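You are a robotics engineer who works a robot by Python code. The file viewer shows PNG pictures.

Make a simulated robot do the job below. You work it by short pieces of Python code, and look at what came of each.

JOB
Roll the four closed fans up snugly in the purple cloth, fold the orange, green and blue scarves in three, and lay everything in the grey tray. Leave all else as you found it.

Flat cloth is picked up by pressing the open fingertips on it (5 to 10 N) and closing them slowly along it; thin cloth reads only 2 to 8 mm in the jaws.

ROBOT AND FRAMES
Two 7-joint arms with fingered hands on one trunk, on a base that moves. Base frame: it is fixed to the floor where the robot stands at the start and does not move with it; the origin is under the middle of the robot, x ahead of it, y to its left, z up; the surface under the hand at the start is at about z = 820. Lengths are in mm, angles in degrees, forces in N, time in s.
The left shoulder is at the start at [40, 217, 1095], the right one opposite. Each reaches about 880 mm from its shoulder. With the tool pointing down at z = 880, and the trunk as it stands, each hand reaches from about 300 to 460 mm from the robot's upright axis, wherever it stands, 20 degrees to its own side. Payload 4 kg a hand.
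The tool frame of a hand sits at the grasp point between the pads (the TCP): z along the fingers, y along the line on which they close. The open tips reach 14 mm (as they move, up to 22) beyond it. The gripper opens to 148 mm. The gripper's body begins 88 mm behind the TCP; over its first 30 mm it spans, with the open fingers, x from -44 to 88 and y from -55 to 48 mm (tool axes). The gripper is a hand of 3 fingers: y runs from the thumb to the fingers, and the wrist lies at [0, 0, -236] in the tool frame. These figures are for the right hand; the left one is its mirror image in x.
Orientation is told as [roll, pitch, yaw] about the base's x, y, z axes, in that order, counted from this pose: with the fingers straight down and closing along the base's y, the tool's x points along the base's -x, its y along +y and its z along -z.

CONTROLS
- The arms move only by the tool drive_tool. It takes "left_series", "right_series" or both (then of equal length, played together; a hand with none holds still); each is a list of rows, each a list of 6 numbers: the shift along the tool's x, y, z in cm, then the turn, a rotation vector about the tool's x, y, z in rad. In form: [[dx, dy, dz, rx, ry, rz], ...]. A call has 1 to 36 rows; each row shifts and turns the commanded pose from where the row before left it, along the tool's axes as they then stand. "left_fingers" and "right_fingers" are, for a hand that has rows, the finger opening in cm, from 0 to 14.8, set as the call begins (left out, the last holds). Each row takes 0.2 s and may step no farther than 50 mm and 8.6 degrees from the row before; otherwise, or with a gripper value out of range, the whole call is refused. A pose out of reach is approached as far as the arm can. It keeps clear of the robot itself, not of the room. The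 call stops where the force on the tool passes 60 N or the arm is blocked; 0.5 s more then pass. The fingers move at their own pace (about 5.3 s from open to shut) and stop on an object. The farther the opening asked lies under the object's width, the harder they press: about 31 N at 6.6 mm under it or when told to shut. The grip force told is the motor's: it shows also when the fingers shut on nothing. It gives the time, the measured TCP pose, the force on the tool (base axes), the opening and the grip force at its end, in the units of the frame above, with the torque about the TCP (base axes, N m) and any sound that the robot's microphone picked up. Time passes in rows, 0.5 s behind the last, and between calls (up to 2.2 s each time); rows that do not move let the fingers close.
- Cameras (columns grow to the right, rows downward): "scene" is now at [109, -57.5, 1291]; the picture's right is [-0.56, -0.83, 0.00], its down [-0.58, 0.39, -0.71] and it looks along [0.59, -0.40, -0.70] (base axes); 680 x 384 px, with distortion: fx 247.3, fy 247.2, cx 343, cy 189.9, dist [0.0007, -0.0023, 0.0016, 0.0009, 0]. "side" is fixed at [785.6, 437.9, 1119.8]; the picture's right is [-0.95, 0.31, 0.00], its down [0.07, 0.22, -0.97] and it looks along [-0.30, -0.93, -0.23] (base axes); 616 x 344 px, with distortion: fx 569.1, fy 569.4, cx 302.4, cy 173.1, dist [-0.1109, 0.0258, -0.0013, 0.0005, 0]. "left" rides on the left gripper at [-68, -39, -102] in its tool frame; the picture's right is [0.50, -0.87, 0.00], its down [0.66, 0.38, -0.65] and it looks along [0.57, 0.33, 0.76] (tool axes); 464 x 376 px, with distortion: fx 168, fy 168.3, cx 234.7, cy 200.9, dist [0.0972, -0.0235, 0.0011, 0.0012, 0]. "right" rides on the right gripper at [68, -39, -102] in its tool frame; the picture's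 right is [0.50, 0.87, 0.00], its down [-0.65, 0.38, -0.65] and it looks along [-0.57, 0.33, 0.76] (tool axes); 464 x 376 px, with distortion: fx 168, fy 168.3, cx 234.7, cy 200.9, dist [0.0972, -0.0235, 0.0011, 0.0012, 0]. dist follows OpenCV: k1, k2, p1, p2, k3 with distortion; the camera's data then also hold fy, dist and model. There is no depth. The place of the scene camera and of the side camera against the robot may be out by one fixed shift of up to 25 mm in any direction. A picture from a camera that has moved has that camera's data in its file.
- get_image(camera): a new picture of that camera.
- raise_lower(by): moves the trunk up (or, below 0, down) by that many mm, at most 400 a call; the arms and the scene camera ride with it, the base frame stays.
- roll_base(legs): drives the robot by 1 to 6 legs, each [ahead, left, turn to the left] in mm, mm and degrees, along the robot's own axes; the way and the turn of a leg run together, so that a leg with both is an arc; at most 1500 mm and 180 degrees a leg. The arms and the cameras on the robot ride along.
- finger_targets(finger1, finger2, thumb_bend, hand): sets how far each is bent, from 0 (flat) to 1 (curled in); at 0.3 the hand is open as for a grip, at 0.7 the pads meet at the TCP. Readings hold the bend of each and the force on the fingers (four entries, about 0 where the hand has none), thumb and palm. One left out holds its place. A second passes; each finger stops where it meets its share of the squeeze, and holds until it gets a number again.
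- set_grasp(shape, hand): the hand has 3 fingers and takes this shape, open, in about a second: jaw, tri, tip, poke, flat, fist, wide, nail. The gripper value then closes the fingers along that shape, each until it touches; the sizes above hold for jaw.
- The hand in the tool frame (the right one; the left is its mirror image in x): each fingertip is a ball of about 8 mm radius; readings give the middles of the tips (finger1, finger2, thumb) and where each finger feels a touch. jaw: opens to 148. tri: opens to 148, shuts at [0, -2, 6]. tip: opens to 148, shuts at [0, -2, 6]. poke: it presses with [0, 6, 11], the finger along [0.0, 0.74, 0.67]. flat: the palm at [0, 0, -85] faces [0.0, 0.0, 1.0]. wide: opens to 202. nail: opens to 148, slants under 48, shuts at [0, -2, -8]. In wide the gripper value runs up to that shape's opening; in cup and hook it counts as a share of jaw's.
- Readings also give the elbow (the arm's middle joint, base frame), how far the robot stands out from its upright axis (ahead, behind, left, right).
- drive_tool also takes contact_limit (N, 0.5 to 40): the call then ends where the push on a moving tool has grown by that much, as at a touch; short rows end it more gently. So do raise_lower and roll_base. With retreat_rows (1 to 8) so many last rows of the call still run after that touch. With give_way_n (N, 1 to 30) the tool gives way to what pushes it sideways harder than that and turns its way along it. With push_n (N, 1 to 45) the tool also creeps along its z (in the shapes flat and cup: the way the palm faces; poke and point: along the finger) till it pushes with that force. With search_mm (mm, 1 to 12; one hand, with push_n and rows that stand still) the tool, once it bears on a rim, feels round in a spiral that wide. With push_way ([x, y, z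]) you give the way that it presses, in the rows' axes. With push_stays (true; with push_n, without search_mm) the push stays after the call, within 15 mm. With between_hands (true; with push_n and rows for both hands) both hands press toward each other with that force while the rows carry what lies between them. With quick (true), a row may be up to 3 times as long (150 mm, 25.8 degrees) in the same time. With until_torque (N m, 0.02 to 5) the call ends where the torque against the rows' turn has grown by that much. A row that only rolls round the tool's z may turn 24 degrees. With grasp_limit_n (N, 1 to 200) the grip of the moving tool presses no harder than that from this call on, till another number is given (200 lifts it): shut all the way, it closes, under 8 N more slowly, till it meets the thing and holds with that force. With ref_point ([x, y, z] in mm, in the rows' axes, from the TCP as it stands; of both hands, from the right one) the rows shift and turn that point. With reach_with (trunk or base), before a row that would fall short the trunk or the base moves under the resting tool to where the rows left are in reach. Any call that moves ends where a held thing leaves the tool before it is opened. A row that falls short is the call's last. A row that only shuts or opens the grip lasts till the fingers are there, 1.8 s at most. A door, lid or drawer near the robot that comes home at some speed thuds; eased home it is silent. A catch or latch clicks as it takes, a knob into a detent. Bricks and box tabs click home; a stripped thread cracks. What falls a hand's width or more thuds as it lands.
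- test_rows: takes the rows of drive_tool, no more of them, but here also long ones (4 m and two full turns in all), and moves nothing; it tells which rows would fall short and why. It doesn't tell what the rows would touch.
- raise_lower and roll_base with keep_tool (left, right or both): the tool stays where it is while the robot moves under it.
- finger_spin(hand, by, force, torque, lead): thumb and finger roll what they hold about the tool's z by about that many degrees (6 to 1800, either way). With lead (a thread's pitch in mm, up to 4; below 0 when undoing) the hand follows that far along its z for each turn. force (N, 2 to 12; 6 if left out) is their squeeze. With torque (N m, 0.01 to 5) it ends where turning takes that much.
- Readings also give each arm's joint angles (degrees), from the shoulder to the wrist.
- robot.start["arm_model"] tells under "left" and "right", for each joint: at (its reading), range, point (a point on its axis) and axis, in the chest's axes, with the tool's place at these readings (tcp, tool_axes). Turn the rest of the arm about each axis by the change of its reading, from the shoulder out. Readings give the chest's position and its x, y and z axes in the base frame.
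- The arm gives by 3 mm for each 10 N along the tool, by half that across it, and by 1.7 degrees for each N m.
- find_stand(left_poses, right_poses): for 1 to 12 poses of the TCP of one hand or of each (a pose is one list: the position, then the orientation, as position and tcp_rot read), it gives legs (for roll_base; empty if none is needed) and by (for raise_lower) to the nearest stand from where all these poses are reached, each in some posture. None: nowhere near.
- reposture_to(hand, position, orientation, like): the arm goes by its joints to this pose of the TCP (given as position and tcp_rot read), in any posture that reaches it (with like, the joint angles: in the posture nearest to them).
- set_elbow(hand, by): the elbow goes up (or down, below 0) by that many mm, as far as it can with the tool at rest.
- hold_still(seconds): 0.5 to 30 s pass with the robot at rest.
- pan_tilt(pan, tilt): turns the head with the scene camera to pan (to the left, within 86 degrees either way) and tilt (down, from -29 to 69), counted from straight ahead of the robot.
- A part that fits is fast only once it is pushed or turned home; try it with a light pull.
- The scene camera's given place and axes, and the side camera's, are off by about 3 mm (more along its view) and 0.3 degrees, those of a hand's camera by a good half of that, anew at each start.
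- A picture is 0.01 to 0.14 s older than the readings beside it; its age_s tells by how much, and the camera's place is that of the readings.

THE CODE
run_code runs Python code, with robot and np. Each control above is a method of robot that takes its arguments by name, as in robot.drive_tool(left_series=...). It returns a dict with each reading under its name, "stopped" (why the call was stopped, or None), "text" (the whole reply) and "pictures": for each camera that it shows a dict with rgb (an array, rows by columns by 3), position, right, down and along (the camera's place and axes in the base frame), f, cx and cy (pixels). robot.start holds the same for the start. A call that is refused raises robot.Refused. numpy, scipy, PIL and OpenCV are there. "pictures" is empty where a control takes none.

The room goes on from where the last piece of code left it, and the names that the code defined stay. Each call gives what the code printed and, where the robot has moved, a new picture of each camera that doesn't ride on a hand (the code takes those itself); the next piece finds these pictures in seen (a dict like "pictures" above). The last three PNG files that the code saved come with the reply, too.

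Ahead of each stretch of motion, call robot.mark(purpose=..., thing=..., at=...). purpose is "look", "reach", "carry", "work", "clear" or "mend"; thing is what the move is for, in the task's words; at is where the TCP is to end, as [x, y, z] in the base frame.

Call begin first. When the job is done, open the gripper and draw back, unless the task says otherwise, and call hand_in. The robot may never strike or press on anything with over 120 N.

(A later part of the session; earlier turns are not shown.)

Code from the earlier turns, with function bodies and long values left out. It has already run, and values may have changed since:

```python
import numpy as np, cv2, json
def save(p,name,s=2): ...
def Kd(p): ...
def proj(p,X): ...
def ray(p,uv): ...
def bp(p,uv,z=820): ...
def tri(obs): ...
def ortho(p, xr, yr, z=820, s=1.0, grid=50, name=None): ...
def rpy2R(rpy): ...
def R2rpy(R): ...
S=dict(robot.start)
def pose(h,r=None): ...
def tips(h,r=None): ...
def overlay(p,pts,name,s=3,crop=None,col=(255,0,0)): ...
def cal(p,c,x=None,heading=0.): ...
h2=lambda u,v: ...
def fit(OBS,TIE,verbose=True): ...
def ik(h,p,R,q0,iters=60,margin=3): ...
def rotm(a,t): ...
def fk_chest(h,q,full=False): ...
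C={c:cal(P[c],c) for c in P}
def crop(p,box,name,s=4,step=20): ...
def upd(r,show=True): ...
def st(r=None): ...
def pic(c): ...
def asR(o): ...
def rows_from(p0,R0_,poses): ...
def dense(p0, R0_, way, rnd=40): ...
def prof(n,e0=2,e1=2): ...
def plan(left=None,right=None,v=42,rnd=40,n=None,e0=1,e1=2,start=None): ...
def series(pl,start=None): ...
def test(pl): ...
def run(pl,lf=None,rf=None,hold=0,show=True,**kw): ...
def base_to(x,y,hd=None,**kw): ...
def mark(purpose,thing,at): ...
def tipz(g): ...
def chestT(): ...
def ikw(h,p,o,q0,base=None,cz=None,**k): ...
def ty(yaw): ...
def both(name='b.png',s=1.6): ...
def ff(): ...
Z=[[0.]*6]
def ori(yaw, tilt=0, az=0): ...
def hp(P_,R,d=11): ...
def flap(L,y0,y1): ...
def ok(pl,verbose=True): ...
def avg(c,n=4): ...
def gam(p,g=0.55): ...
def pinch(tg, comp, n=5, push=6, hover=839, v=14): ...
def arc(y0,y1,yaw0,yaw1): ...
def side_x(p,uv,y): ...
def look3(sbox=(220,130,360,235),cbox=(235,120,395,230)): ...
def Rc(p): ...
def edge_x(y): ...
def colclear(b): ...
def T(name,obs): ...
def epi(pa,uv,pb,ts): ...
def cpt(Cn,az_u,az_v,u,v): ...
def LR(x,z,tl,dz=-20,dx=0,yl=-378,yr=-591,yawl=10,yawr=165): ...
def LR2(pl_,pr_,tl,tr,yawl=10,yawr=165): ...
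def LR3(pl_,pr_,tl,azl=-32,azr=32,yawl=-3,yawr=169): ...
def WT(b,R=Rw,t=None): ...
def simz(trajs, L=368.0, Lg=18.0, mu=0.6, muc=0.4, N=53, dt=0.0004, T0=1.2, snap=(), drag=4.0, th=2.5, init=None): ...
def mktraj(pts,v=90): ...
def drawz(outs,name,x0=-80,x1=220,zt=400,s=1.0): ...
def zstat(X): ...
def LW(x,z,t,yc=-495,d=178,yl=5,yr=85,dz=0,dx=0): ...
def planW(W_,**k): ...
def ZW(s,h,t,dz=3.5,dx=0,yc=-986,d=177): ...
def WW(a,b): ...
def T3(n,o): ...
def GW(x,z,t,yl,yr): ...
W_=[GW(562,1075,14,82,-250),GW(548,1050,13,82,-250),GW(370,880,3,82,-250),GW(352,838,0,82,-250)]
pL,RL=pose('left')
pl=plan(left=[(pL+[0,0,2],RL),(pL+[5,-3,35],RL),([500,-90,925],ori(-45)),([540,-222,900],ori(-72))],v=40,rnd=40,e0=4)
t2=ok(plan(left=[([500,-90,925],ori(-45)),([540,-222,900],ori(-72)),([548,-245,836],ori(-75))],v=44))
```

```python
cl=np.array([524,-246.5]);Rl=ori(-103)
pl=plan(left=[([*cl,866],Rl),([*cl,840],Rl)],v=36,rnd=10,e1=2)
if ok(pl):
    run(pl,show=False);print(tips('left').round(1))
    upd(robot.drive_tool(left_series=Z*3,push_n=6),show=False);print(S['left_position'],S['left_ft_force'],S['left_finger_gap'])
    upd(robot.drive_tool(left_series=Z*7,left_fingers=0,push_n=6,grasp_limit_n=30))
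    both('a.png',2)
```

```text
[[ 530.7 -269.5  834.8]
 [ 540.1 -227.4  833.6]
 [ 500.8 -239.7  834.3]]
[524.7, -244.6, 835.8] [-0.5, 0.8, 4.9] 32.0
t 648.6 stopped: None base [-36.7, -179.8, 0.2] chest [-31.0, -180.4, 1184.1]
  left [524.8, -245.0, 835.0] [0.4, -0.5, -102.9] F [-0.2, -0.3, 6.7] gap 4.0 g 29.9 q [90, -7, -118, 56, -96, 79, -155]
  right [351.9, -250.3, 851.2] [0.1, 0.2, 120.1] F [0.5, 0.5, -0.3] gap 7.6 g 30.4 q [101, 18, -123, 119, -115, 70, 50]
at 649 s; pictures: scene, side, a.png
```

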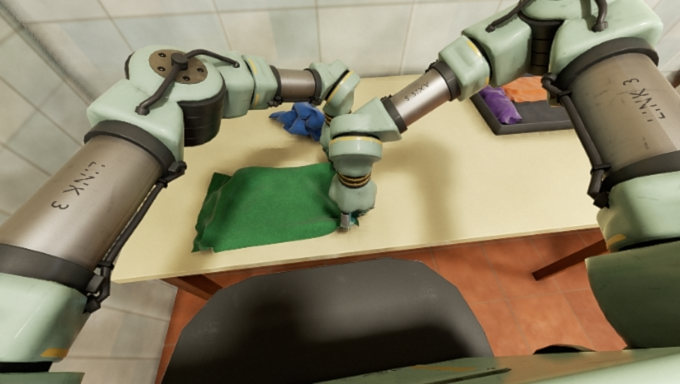

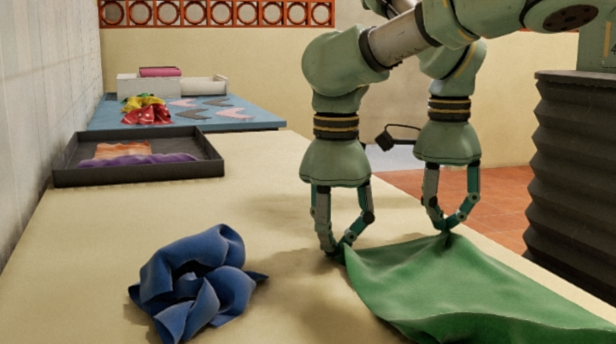

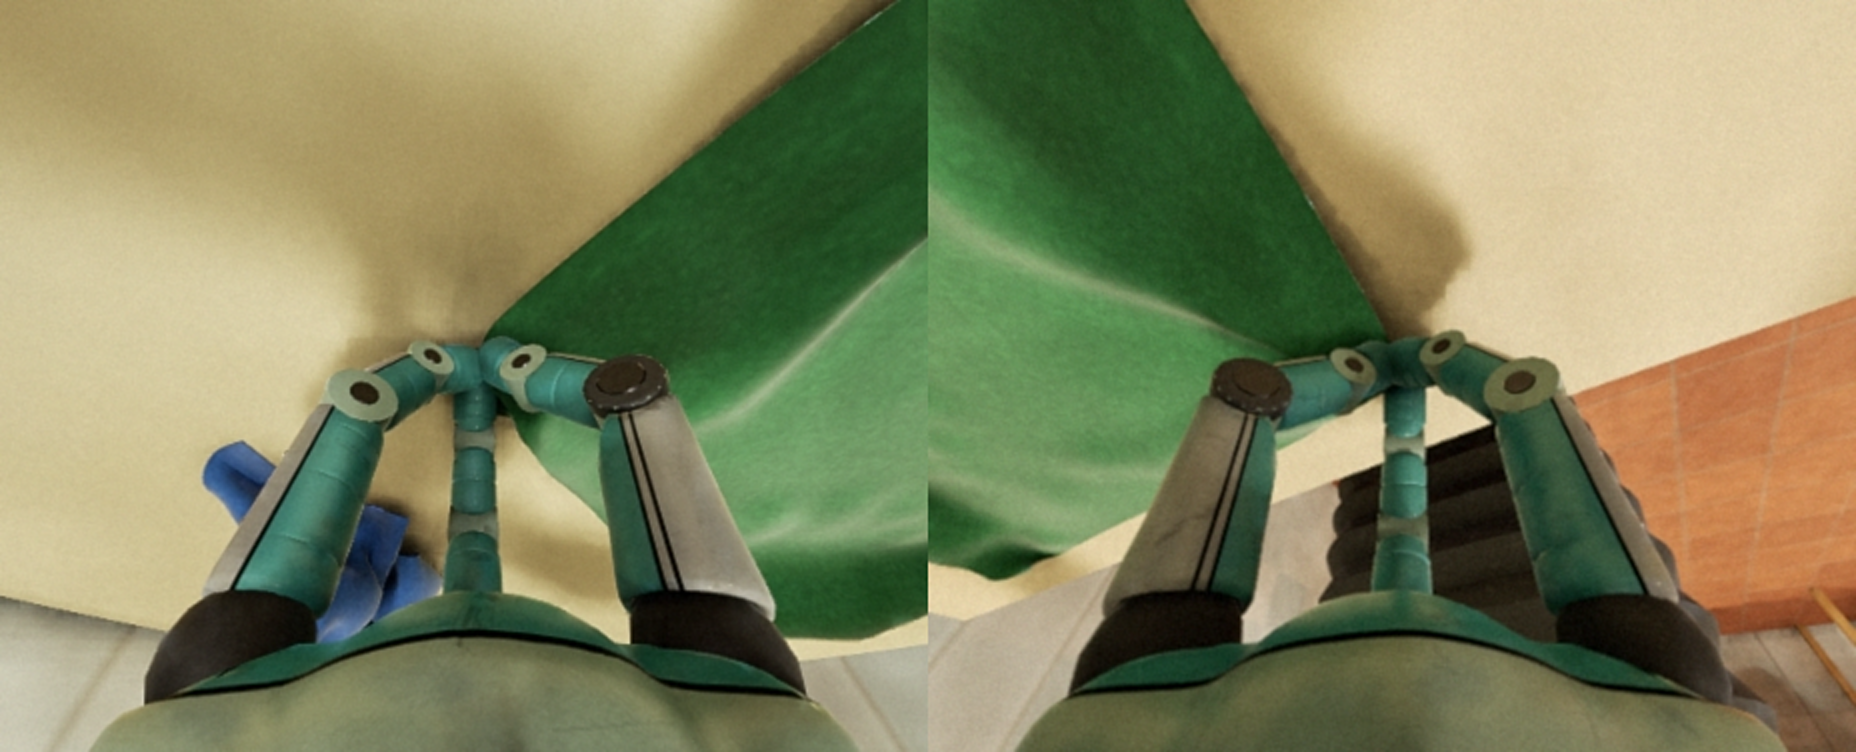

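```python
def PW(c,ang,d,t,yl,yr,az=0,side=7,dz=0,du=0):
    # c = centre of the holds; ang = turn of the pair (0: left hand at +y); t = lean toward az; side = lean of the tips toward each other
    e=np.array([-np.sin(np.radians(ang)),np.cos(np.radians(ang)),0]);u=np.array([e[1],-e[0],0]);o=[]
    for sg,yw in((1,yl),(-1,yr)):
        Rs=ori(yw+ang,side,ang-90*sg);R=ori(0,t,az)@ori(0).T@Rs
        o.append(hp(np.array(c,float)+sg*(e*d/2+[0,0,dz]+u*du),R,13))
    return tuple(o)
W_=[PW([440,-243,870],-88,171,0,-14,208,side=0),PW([465,-200,1010],-55,170,5,-15,202,side=3),PW([540,-180,1160],-15,170,22,-15,196),PW([600,-180,1272],0,170,32,-15,195)]
pl=planW(W_,v=38,rnd=50)
print(test(pl))
if ok(pl):
    mark('carry','green scarf',W_[-1][0][0])
    run(pl,hold=2)
    both('a.png',2);save(gam(avg('scene',3),0.7),'b.png',2);crop(gam(avg('side',4),0.5),(170,0,400,300),'c.png',s=4,step=20)
```

```text
every row is in reach
left fingertips at the last pose, as now bent (base frame): [[598.0, -96.0, 1278.0], [591.0, -93.0, 1273.0], [593.0, -107.0, 1276.0]]
right fingertips at the last pose, as now bent (base frame): [[599.0, -263.0, 1284.0], [592.0, -274.0, 1277.0], [593.0, -258.0, 1279.0]]
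t 653.1 stopped: None base [-36.7, -179.8, 0.2] chest [-30.5, -179.5, 1185.0]
  left [593.3, -94.7, 1281.7] [3.0, -32.4, -18.4] F [0.4, 0.0, -0.5] gap 4.0 g 29.7 q [132, 19, -107, 72, -99, 89, -82]
  right [593.6, -266.7, 1283.4] [2.5, 32.8, -162.4] F [0.1, 0.9, -0.3] gap 7.2 g 29.7 q [135, 18, -113, 73, -92, 84, -80]
   err left [ 0.1 -1.3 -1.2] 0.6 rows 19
   err right [ 0.4 -0.1  0.5] 0.3 rows 19
at 655 s; pictures: scene, side, a.png, b.png, c.png
```

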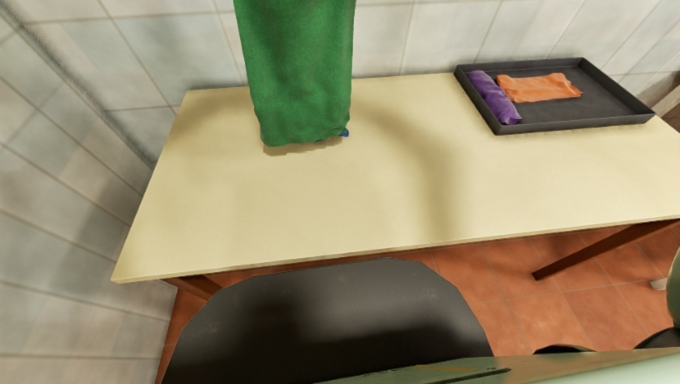

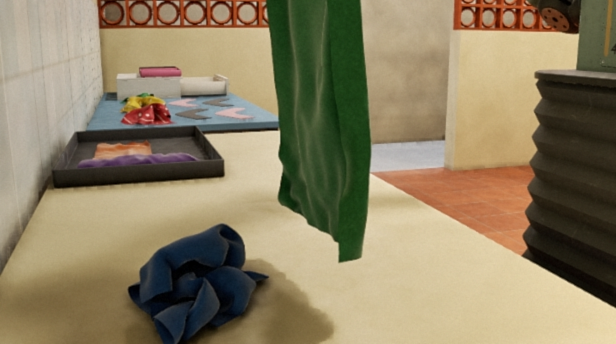

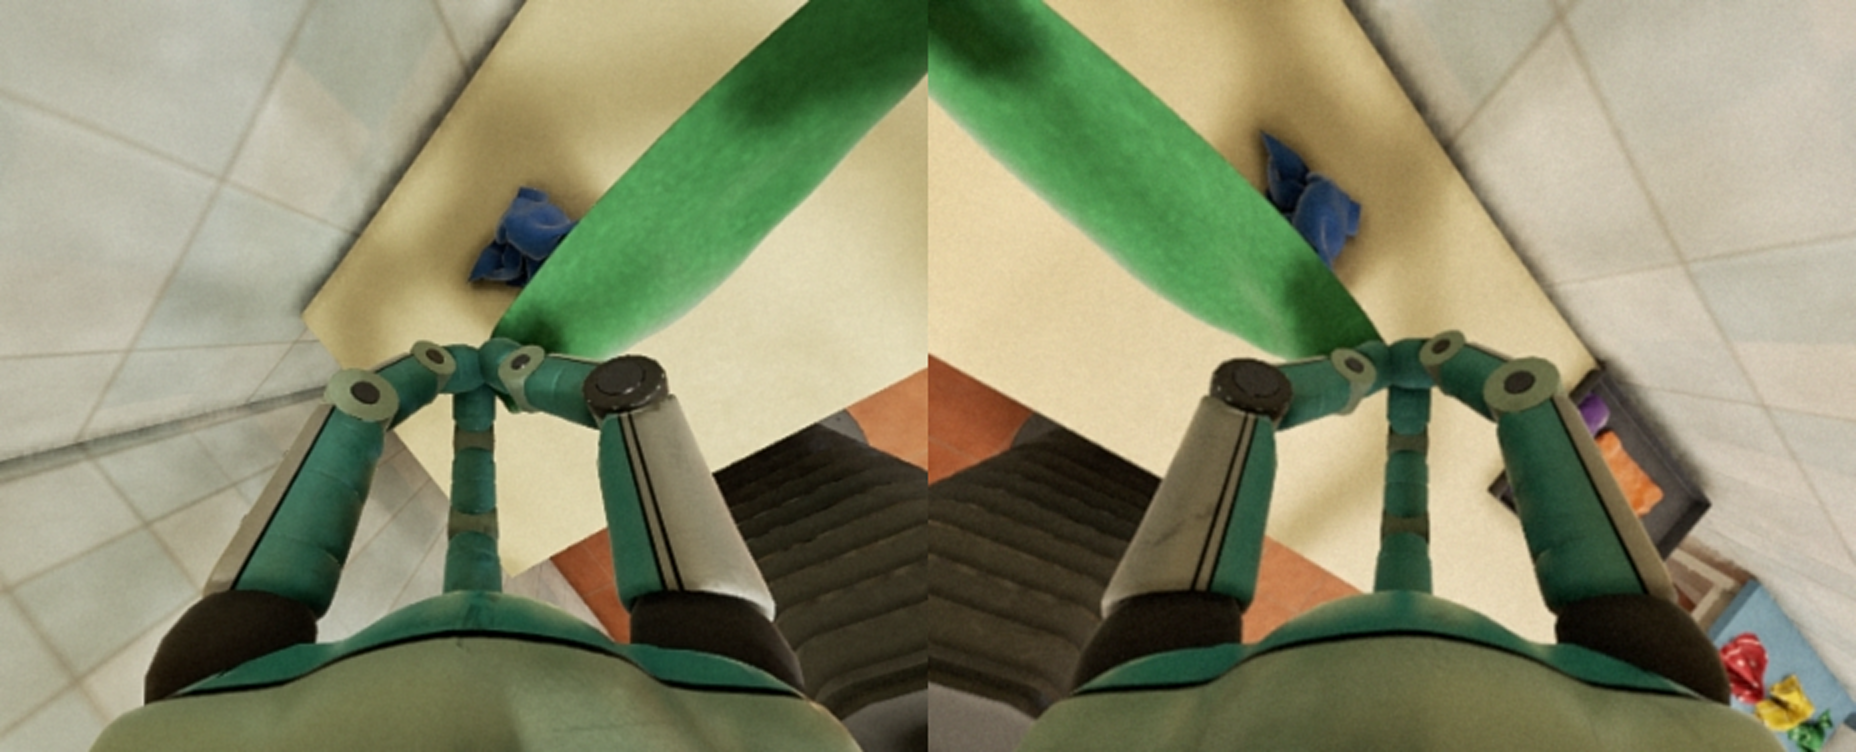

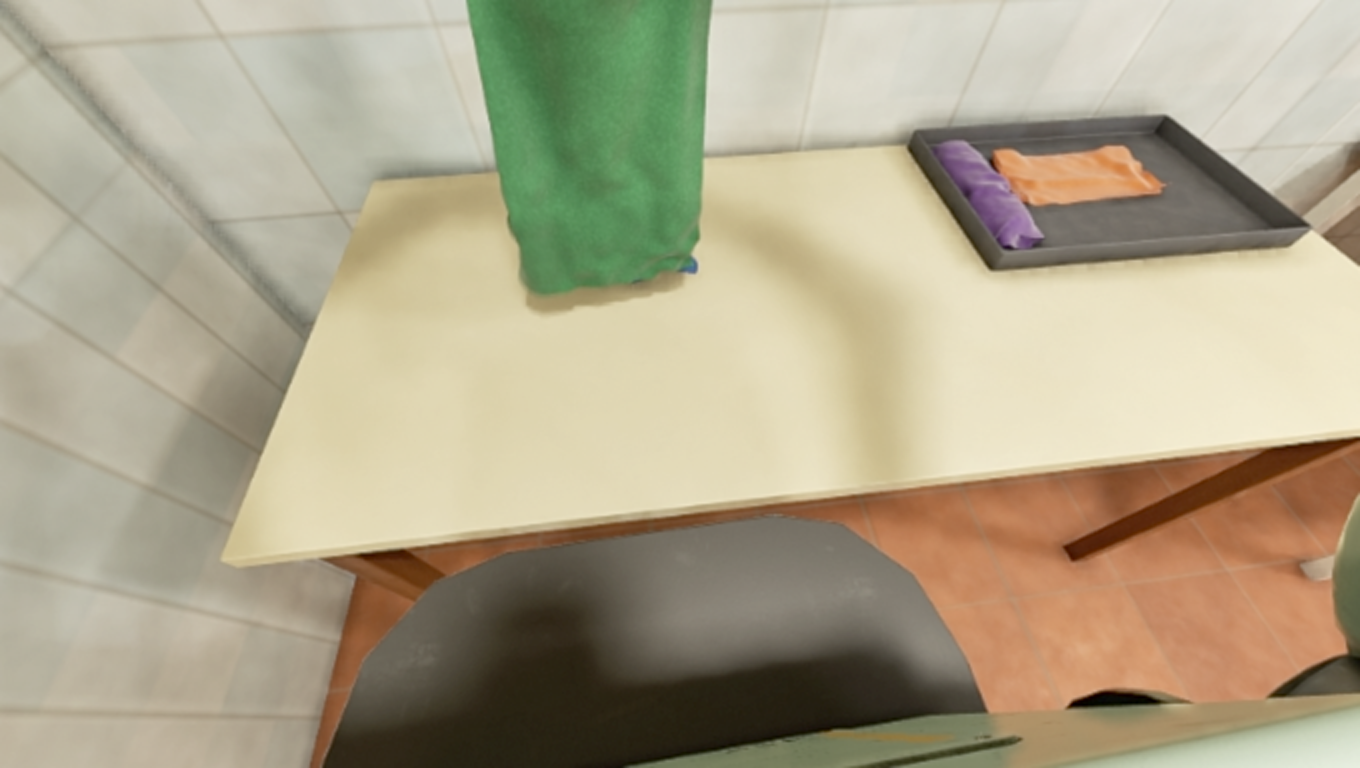

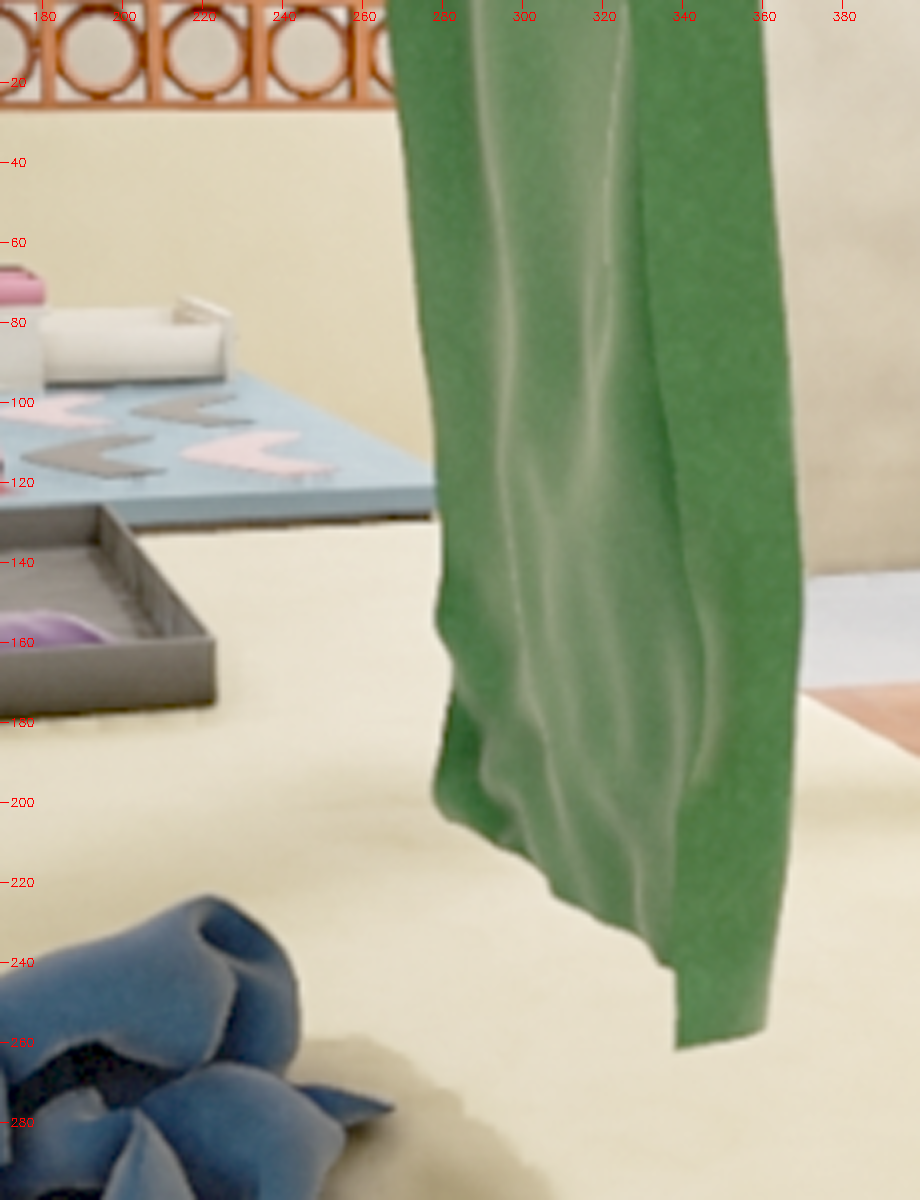

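```python
print(side_x(C['side'],[[338.5,262],[360.5,257]],-70),side_x(C['side'],[[278,200]],-290))
mark('carry','green scarf',[630,-893,1260])
base_to(8,-972,-0.8)
avg('scene',4);avg('side',4);both('a.png',2)
crop(gam(C['scene'],0.7),(215,55,420,185),'b.png',s=7,step=10);crop(gam(C['side'],0.55),(130,0,240,185),'c.png',s=6,step=10)
```

```text
[[585.7 -70.  884.3]
 [561.3 -70.  886.8]] [[ 588.3 -290.   890.4]]
t 660.0 stopped: None base [7.0, -969.5, -1.2] chest [10.0, -968.0, 1185.0]
  left [635.5, -897.3, 1281.4] [3.0, -32.4, -19.7] F [0.4, 0.2, -0.6] gap 4.0 g 30.0 q [132, 19, -107, 72, -99, 89, -82]
  right [631.5, -1068.7, 1282.7] [2.4, 32.7, -163.8] F [0.3, 1.2, -0.3] gap 7.2 g 29.6 q [135, 18, -113, 73, -92, 84, -80]
at 661 s; pictures: scene, side, a.png, b.png, c.png
```

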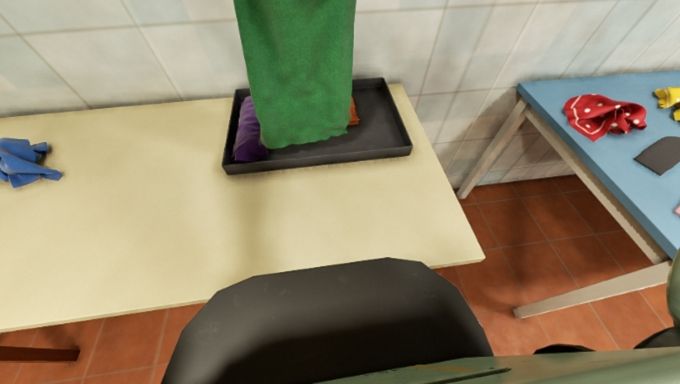

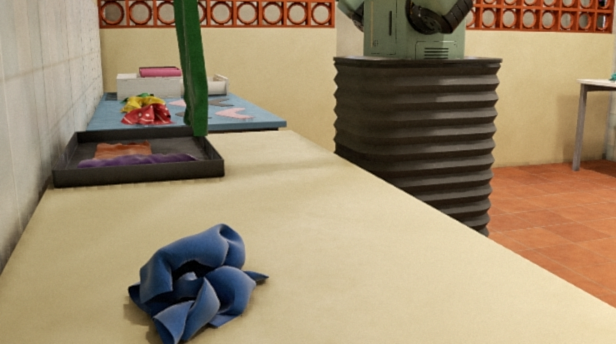

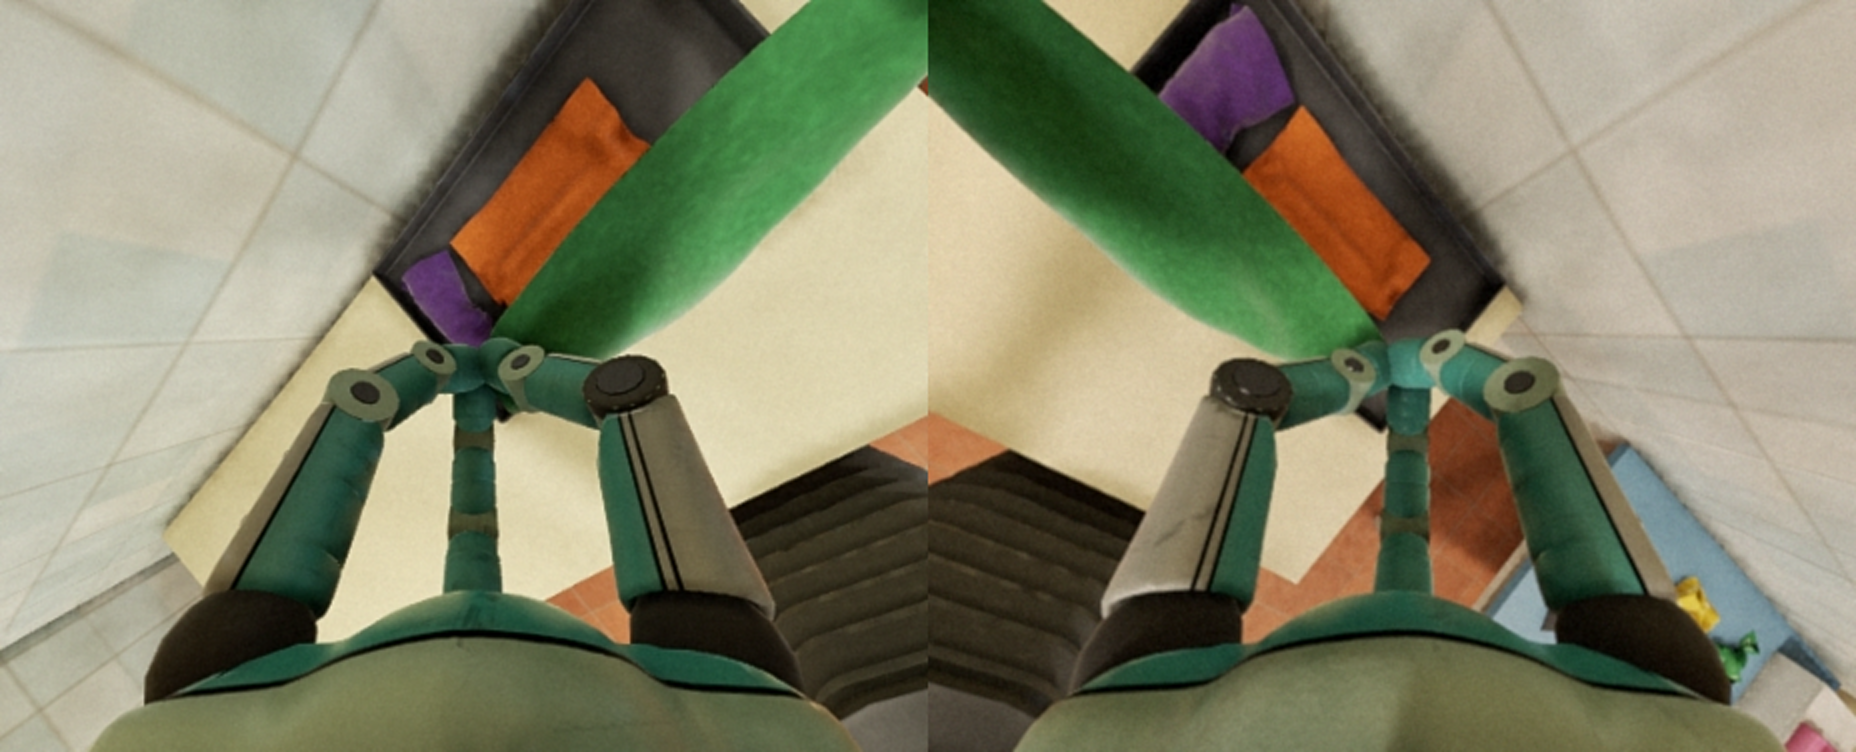

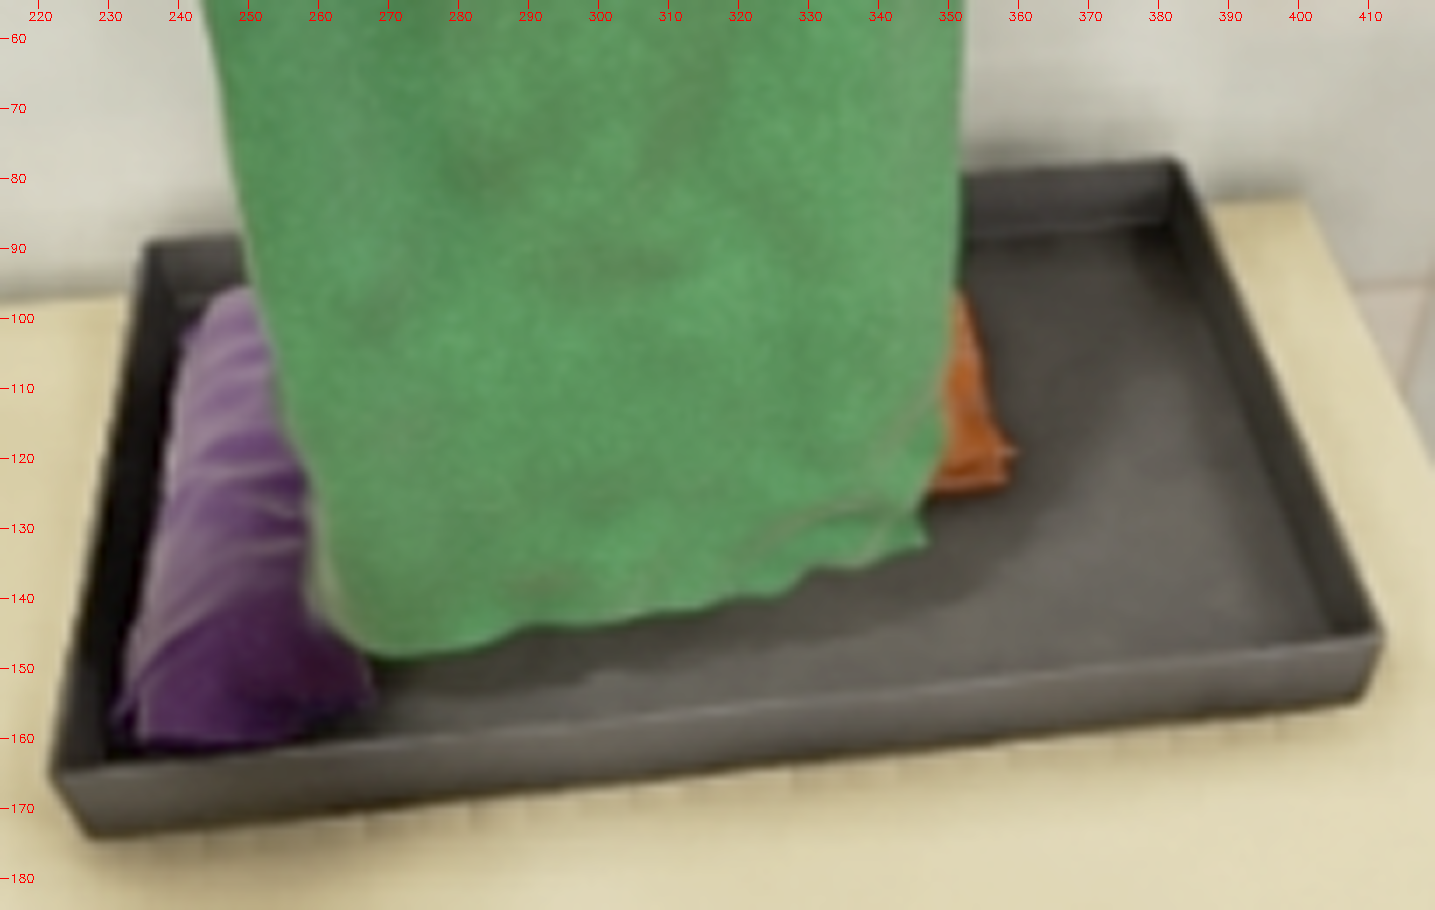

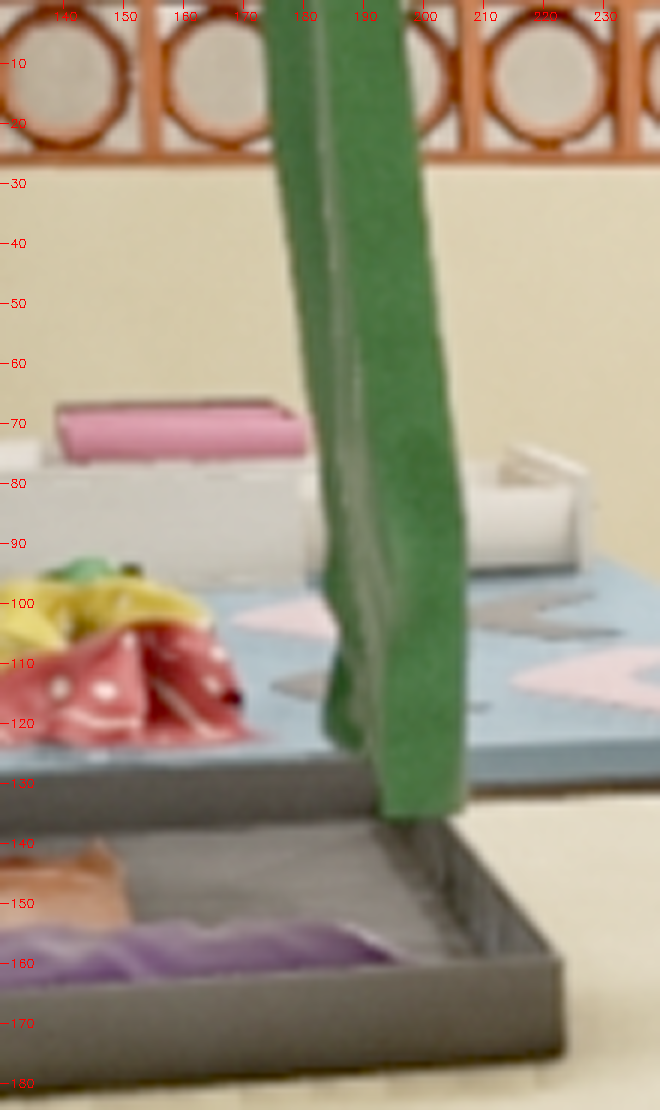

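```python
w=PW([645,-980,1240],-1.2,175,30,18,162,side=7)
pl=planW([w],v=26,e0=2,e1=3)
if ok(pl):
    run(pl,hold=3)
    avg('scene',4);avg('side',4);both('a.png',2)
    crop(gam(C['scene'],0.7),(215,55,420,185),'b.png',s=7,step=10);crop(gam(C['side'],0.55),(130,0,240,185),'c.png',s=6,step=10)
```

```text
t 663.6 stopped: None base [7.0, -969.5, -1.2] chest [10.1, -967.6, 1185.0]
  left [640.7, -890.4, 1251.1] [-16.0, -26.6, 18.7] F [0.2, 0.2, -0.2] gap 4.0 g 29.9 q [128, 20, -106, 74, -101, 88, -47]
  right [636.9, -1068.7, 1251.5] [-17.0, 26.4, 158.9] F [-0.1, 0.9, 0.3] gap 7.2 g 29.5 q [132, 19, -112, 74, -93, 82, -46]
   err left [ 0.3  0.5 -0.1] 0.2 rows 13
   err right [0.2 0.4 0.3] 0.4 rows 13
at 665 s; pictures: scene, side, a.png, b.png, c.png
```

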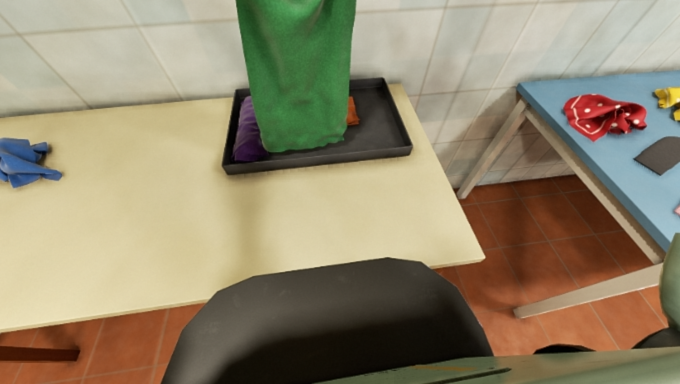

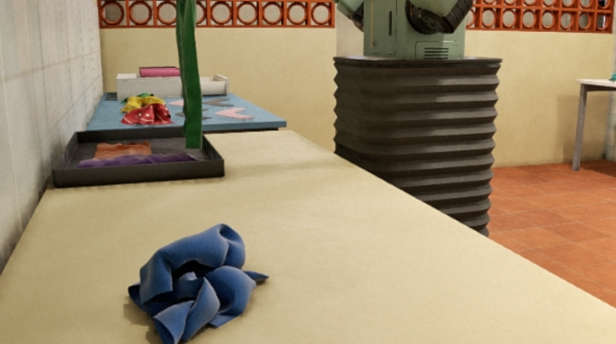

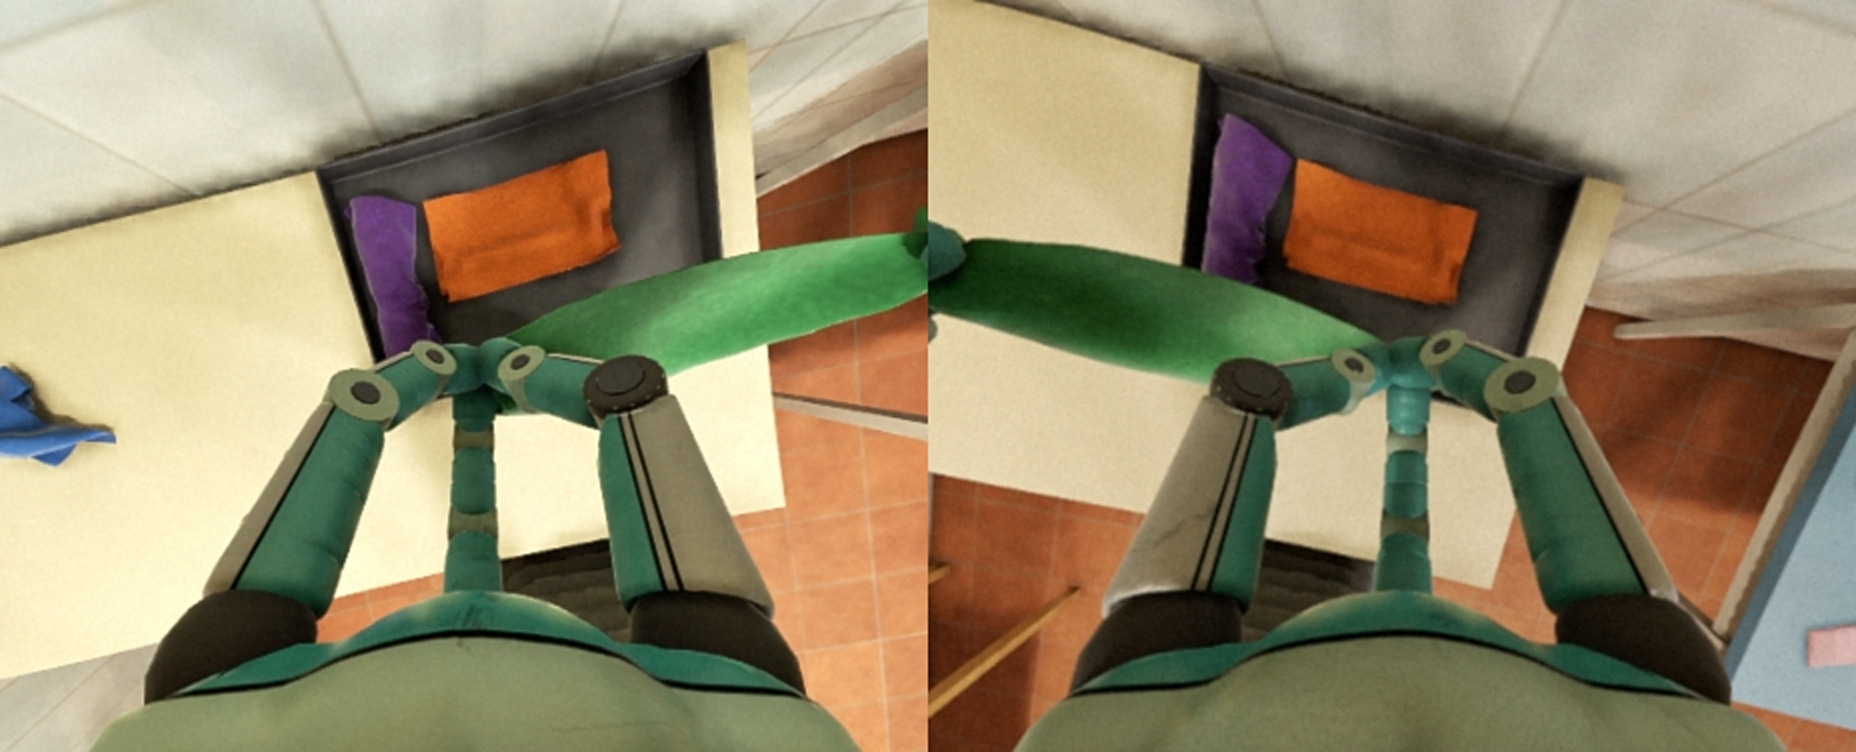

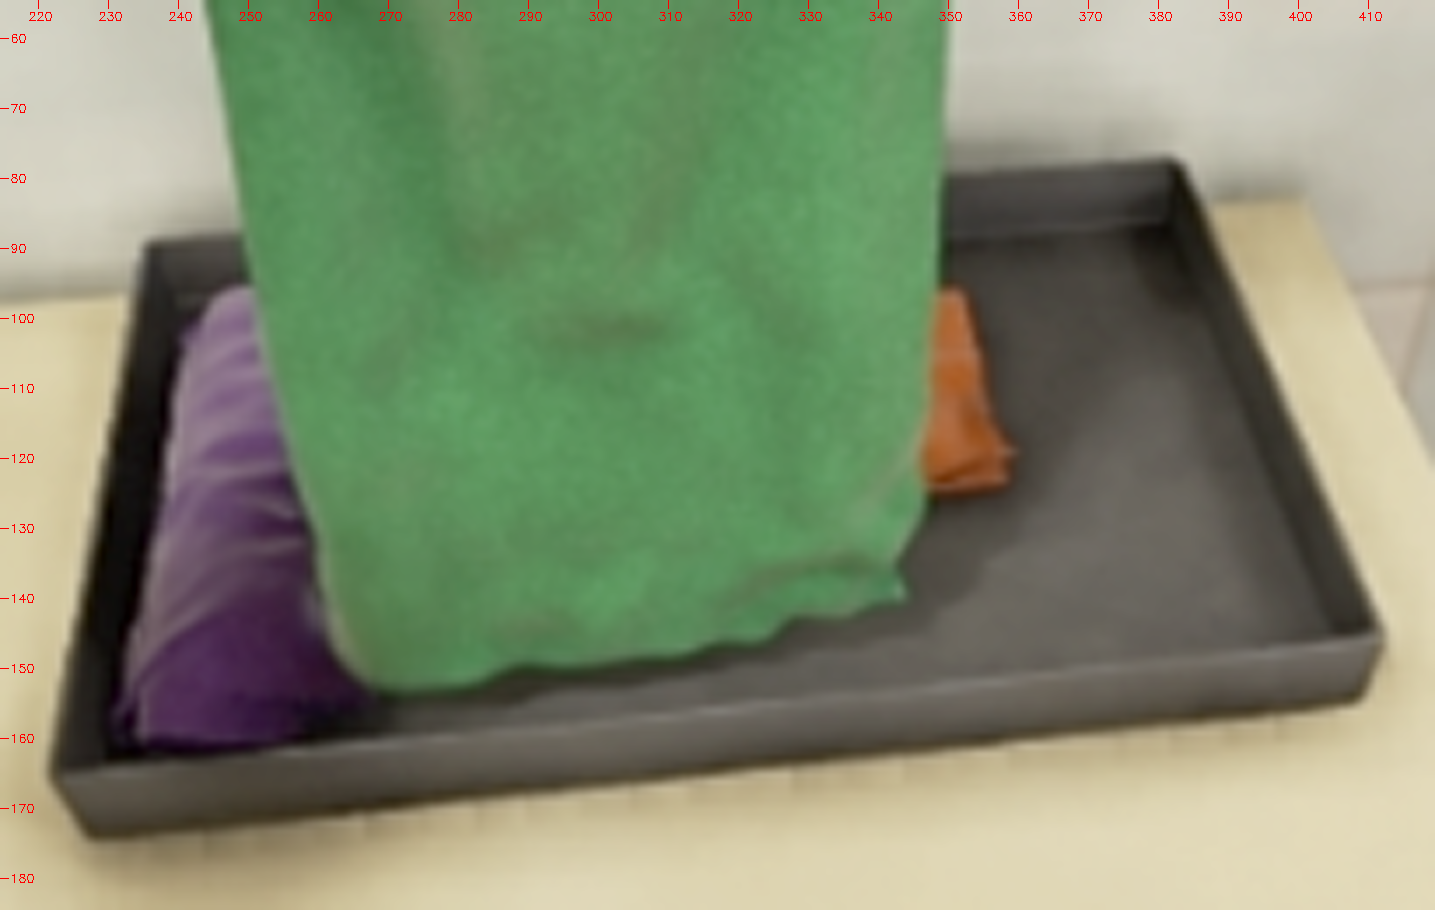

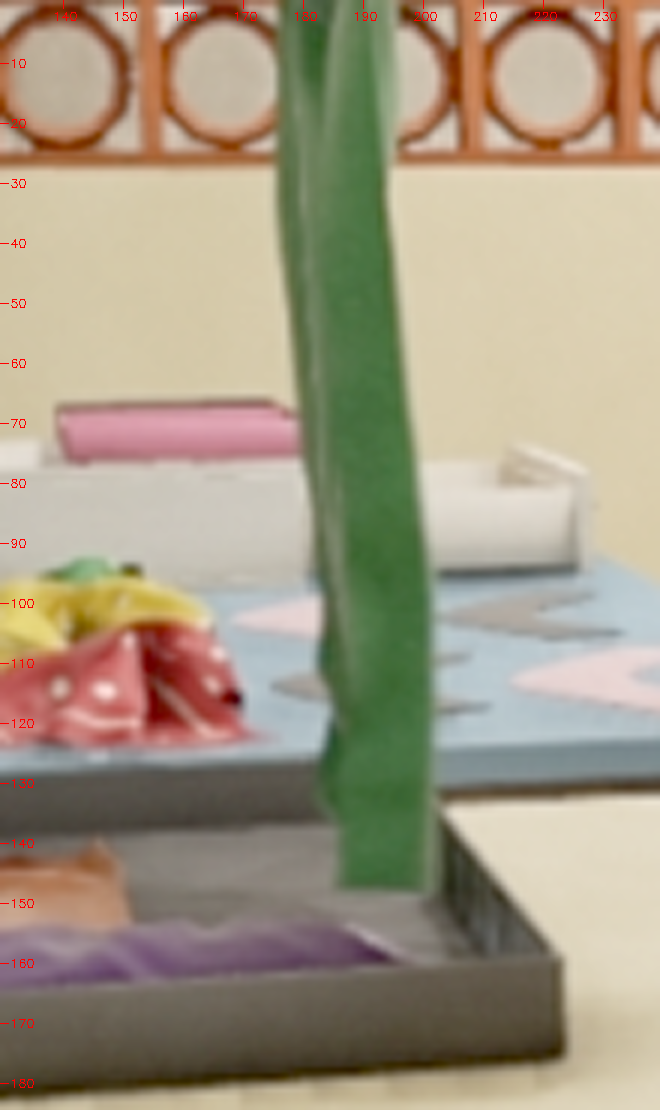

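```python
T3('BL',[(C['scene'],[260.5,144]),(C['side'],[186,147.5])]);T3('BLfold',[(C['scene'],[270,153]),(C['side'],[201.5,148])]);T3('BR',[(C['scene'],[344,140]),(C['side'],[184,134])])
w=PW([640,-982,1224],-1.2,184,28,5,175,side=7)
pl=planW([w],v=20,e0=2,e1=3)
if ok(pl):
    run(pl,hold=3)
    avg('scene',4);avg('side',4);both('a.png',2)
    crop(gam(C['scene'],0.7),(215,0,420,185),'b.png',s=6,step=10);crop(gam(C['side'],0.55),(130,0,240,185),'c.png',s=6,step=10)
```

```text
BL [ 649. -837.  867.] [2.3, 2.3]
BLfold [ 613. -862.  861.] [0.3, 0.3]
BR [  629. -1067.   862.] [0.6, 0.6]
t 666.8 stopped: None base [7.0, -969.5, -1.2] chest [10.2, -967.6, 1185.0]
  left [635.8, -888.3, 1235.5] [-9.0, -27.2, 4.2] F [0.7, -0.9, -0.2] gap 4.0 g 30.1 q [128, 20, -107, 75, -100, 88, -60]
  right [631.9, -1075.5, 1235.0] [-10.4, 26.8, 172.9] F [0.5, 2.1, 0.1] gap 7.0 g 30.0 q [131, 20, -113, 75, -92, 83, -60]
   err left [-0.1  0.1  0.1] 0.1 rows 9
   err right [-0.1  0.1 -0.4] 0.5 rows 9
at 667 s; pictures: scene, side, a.png, b.png, c.png
```

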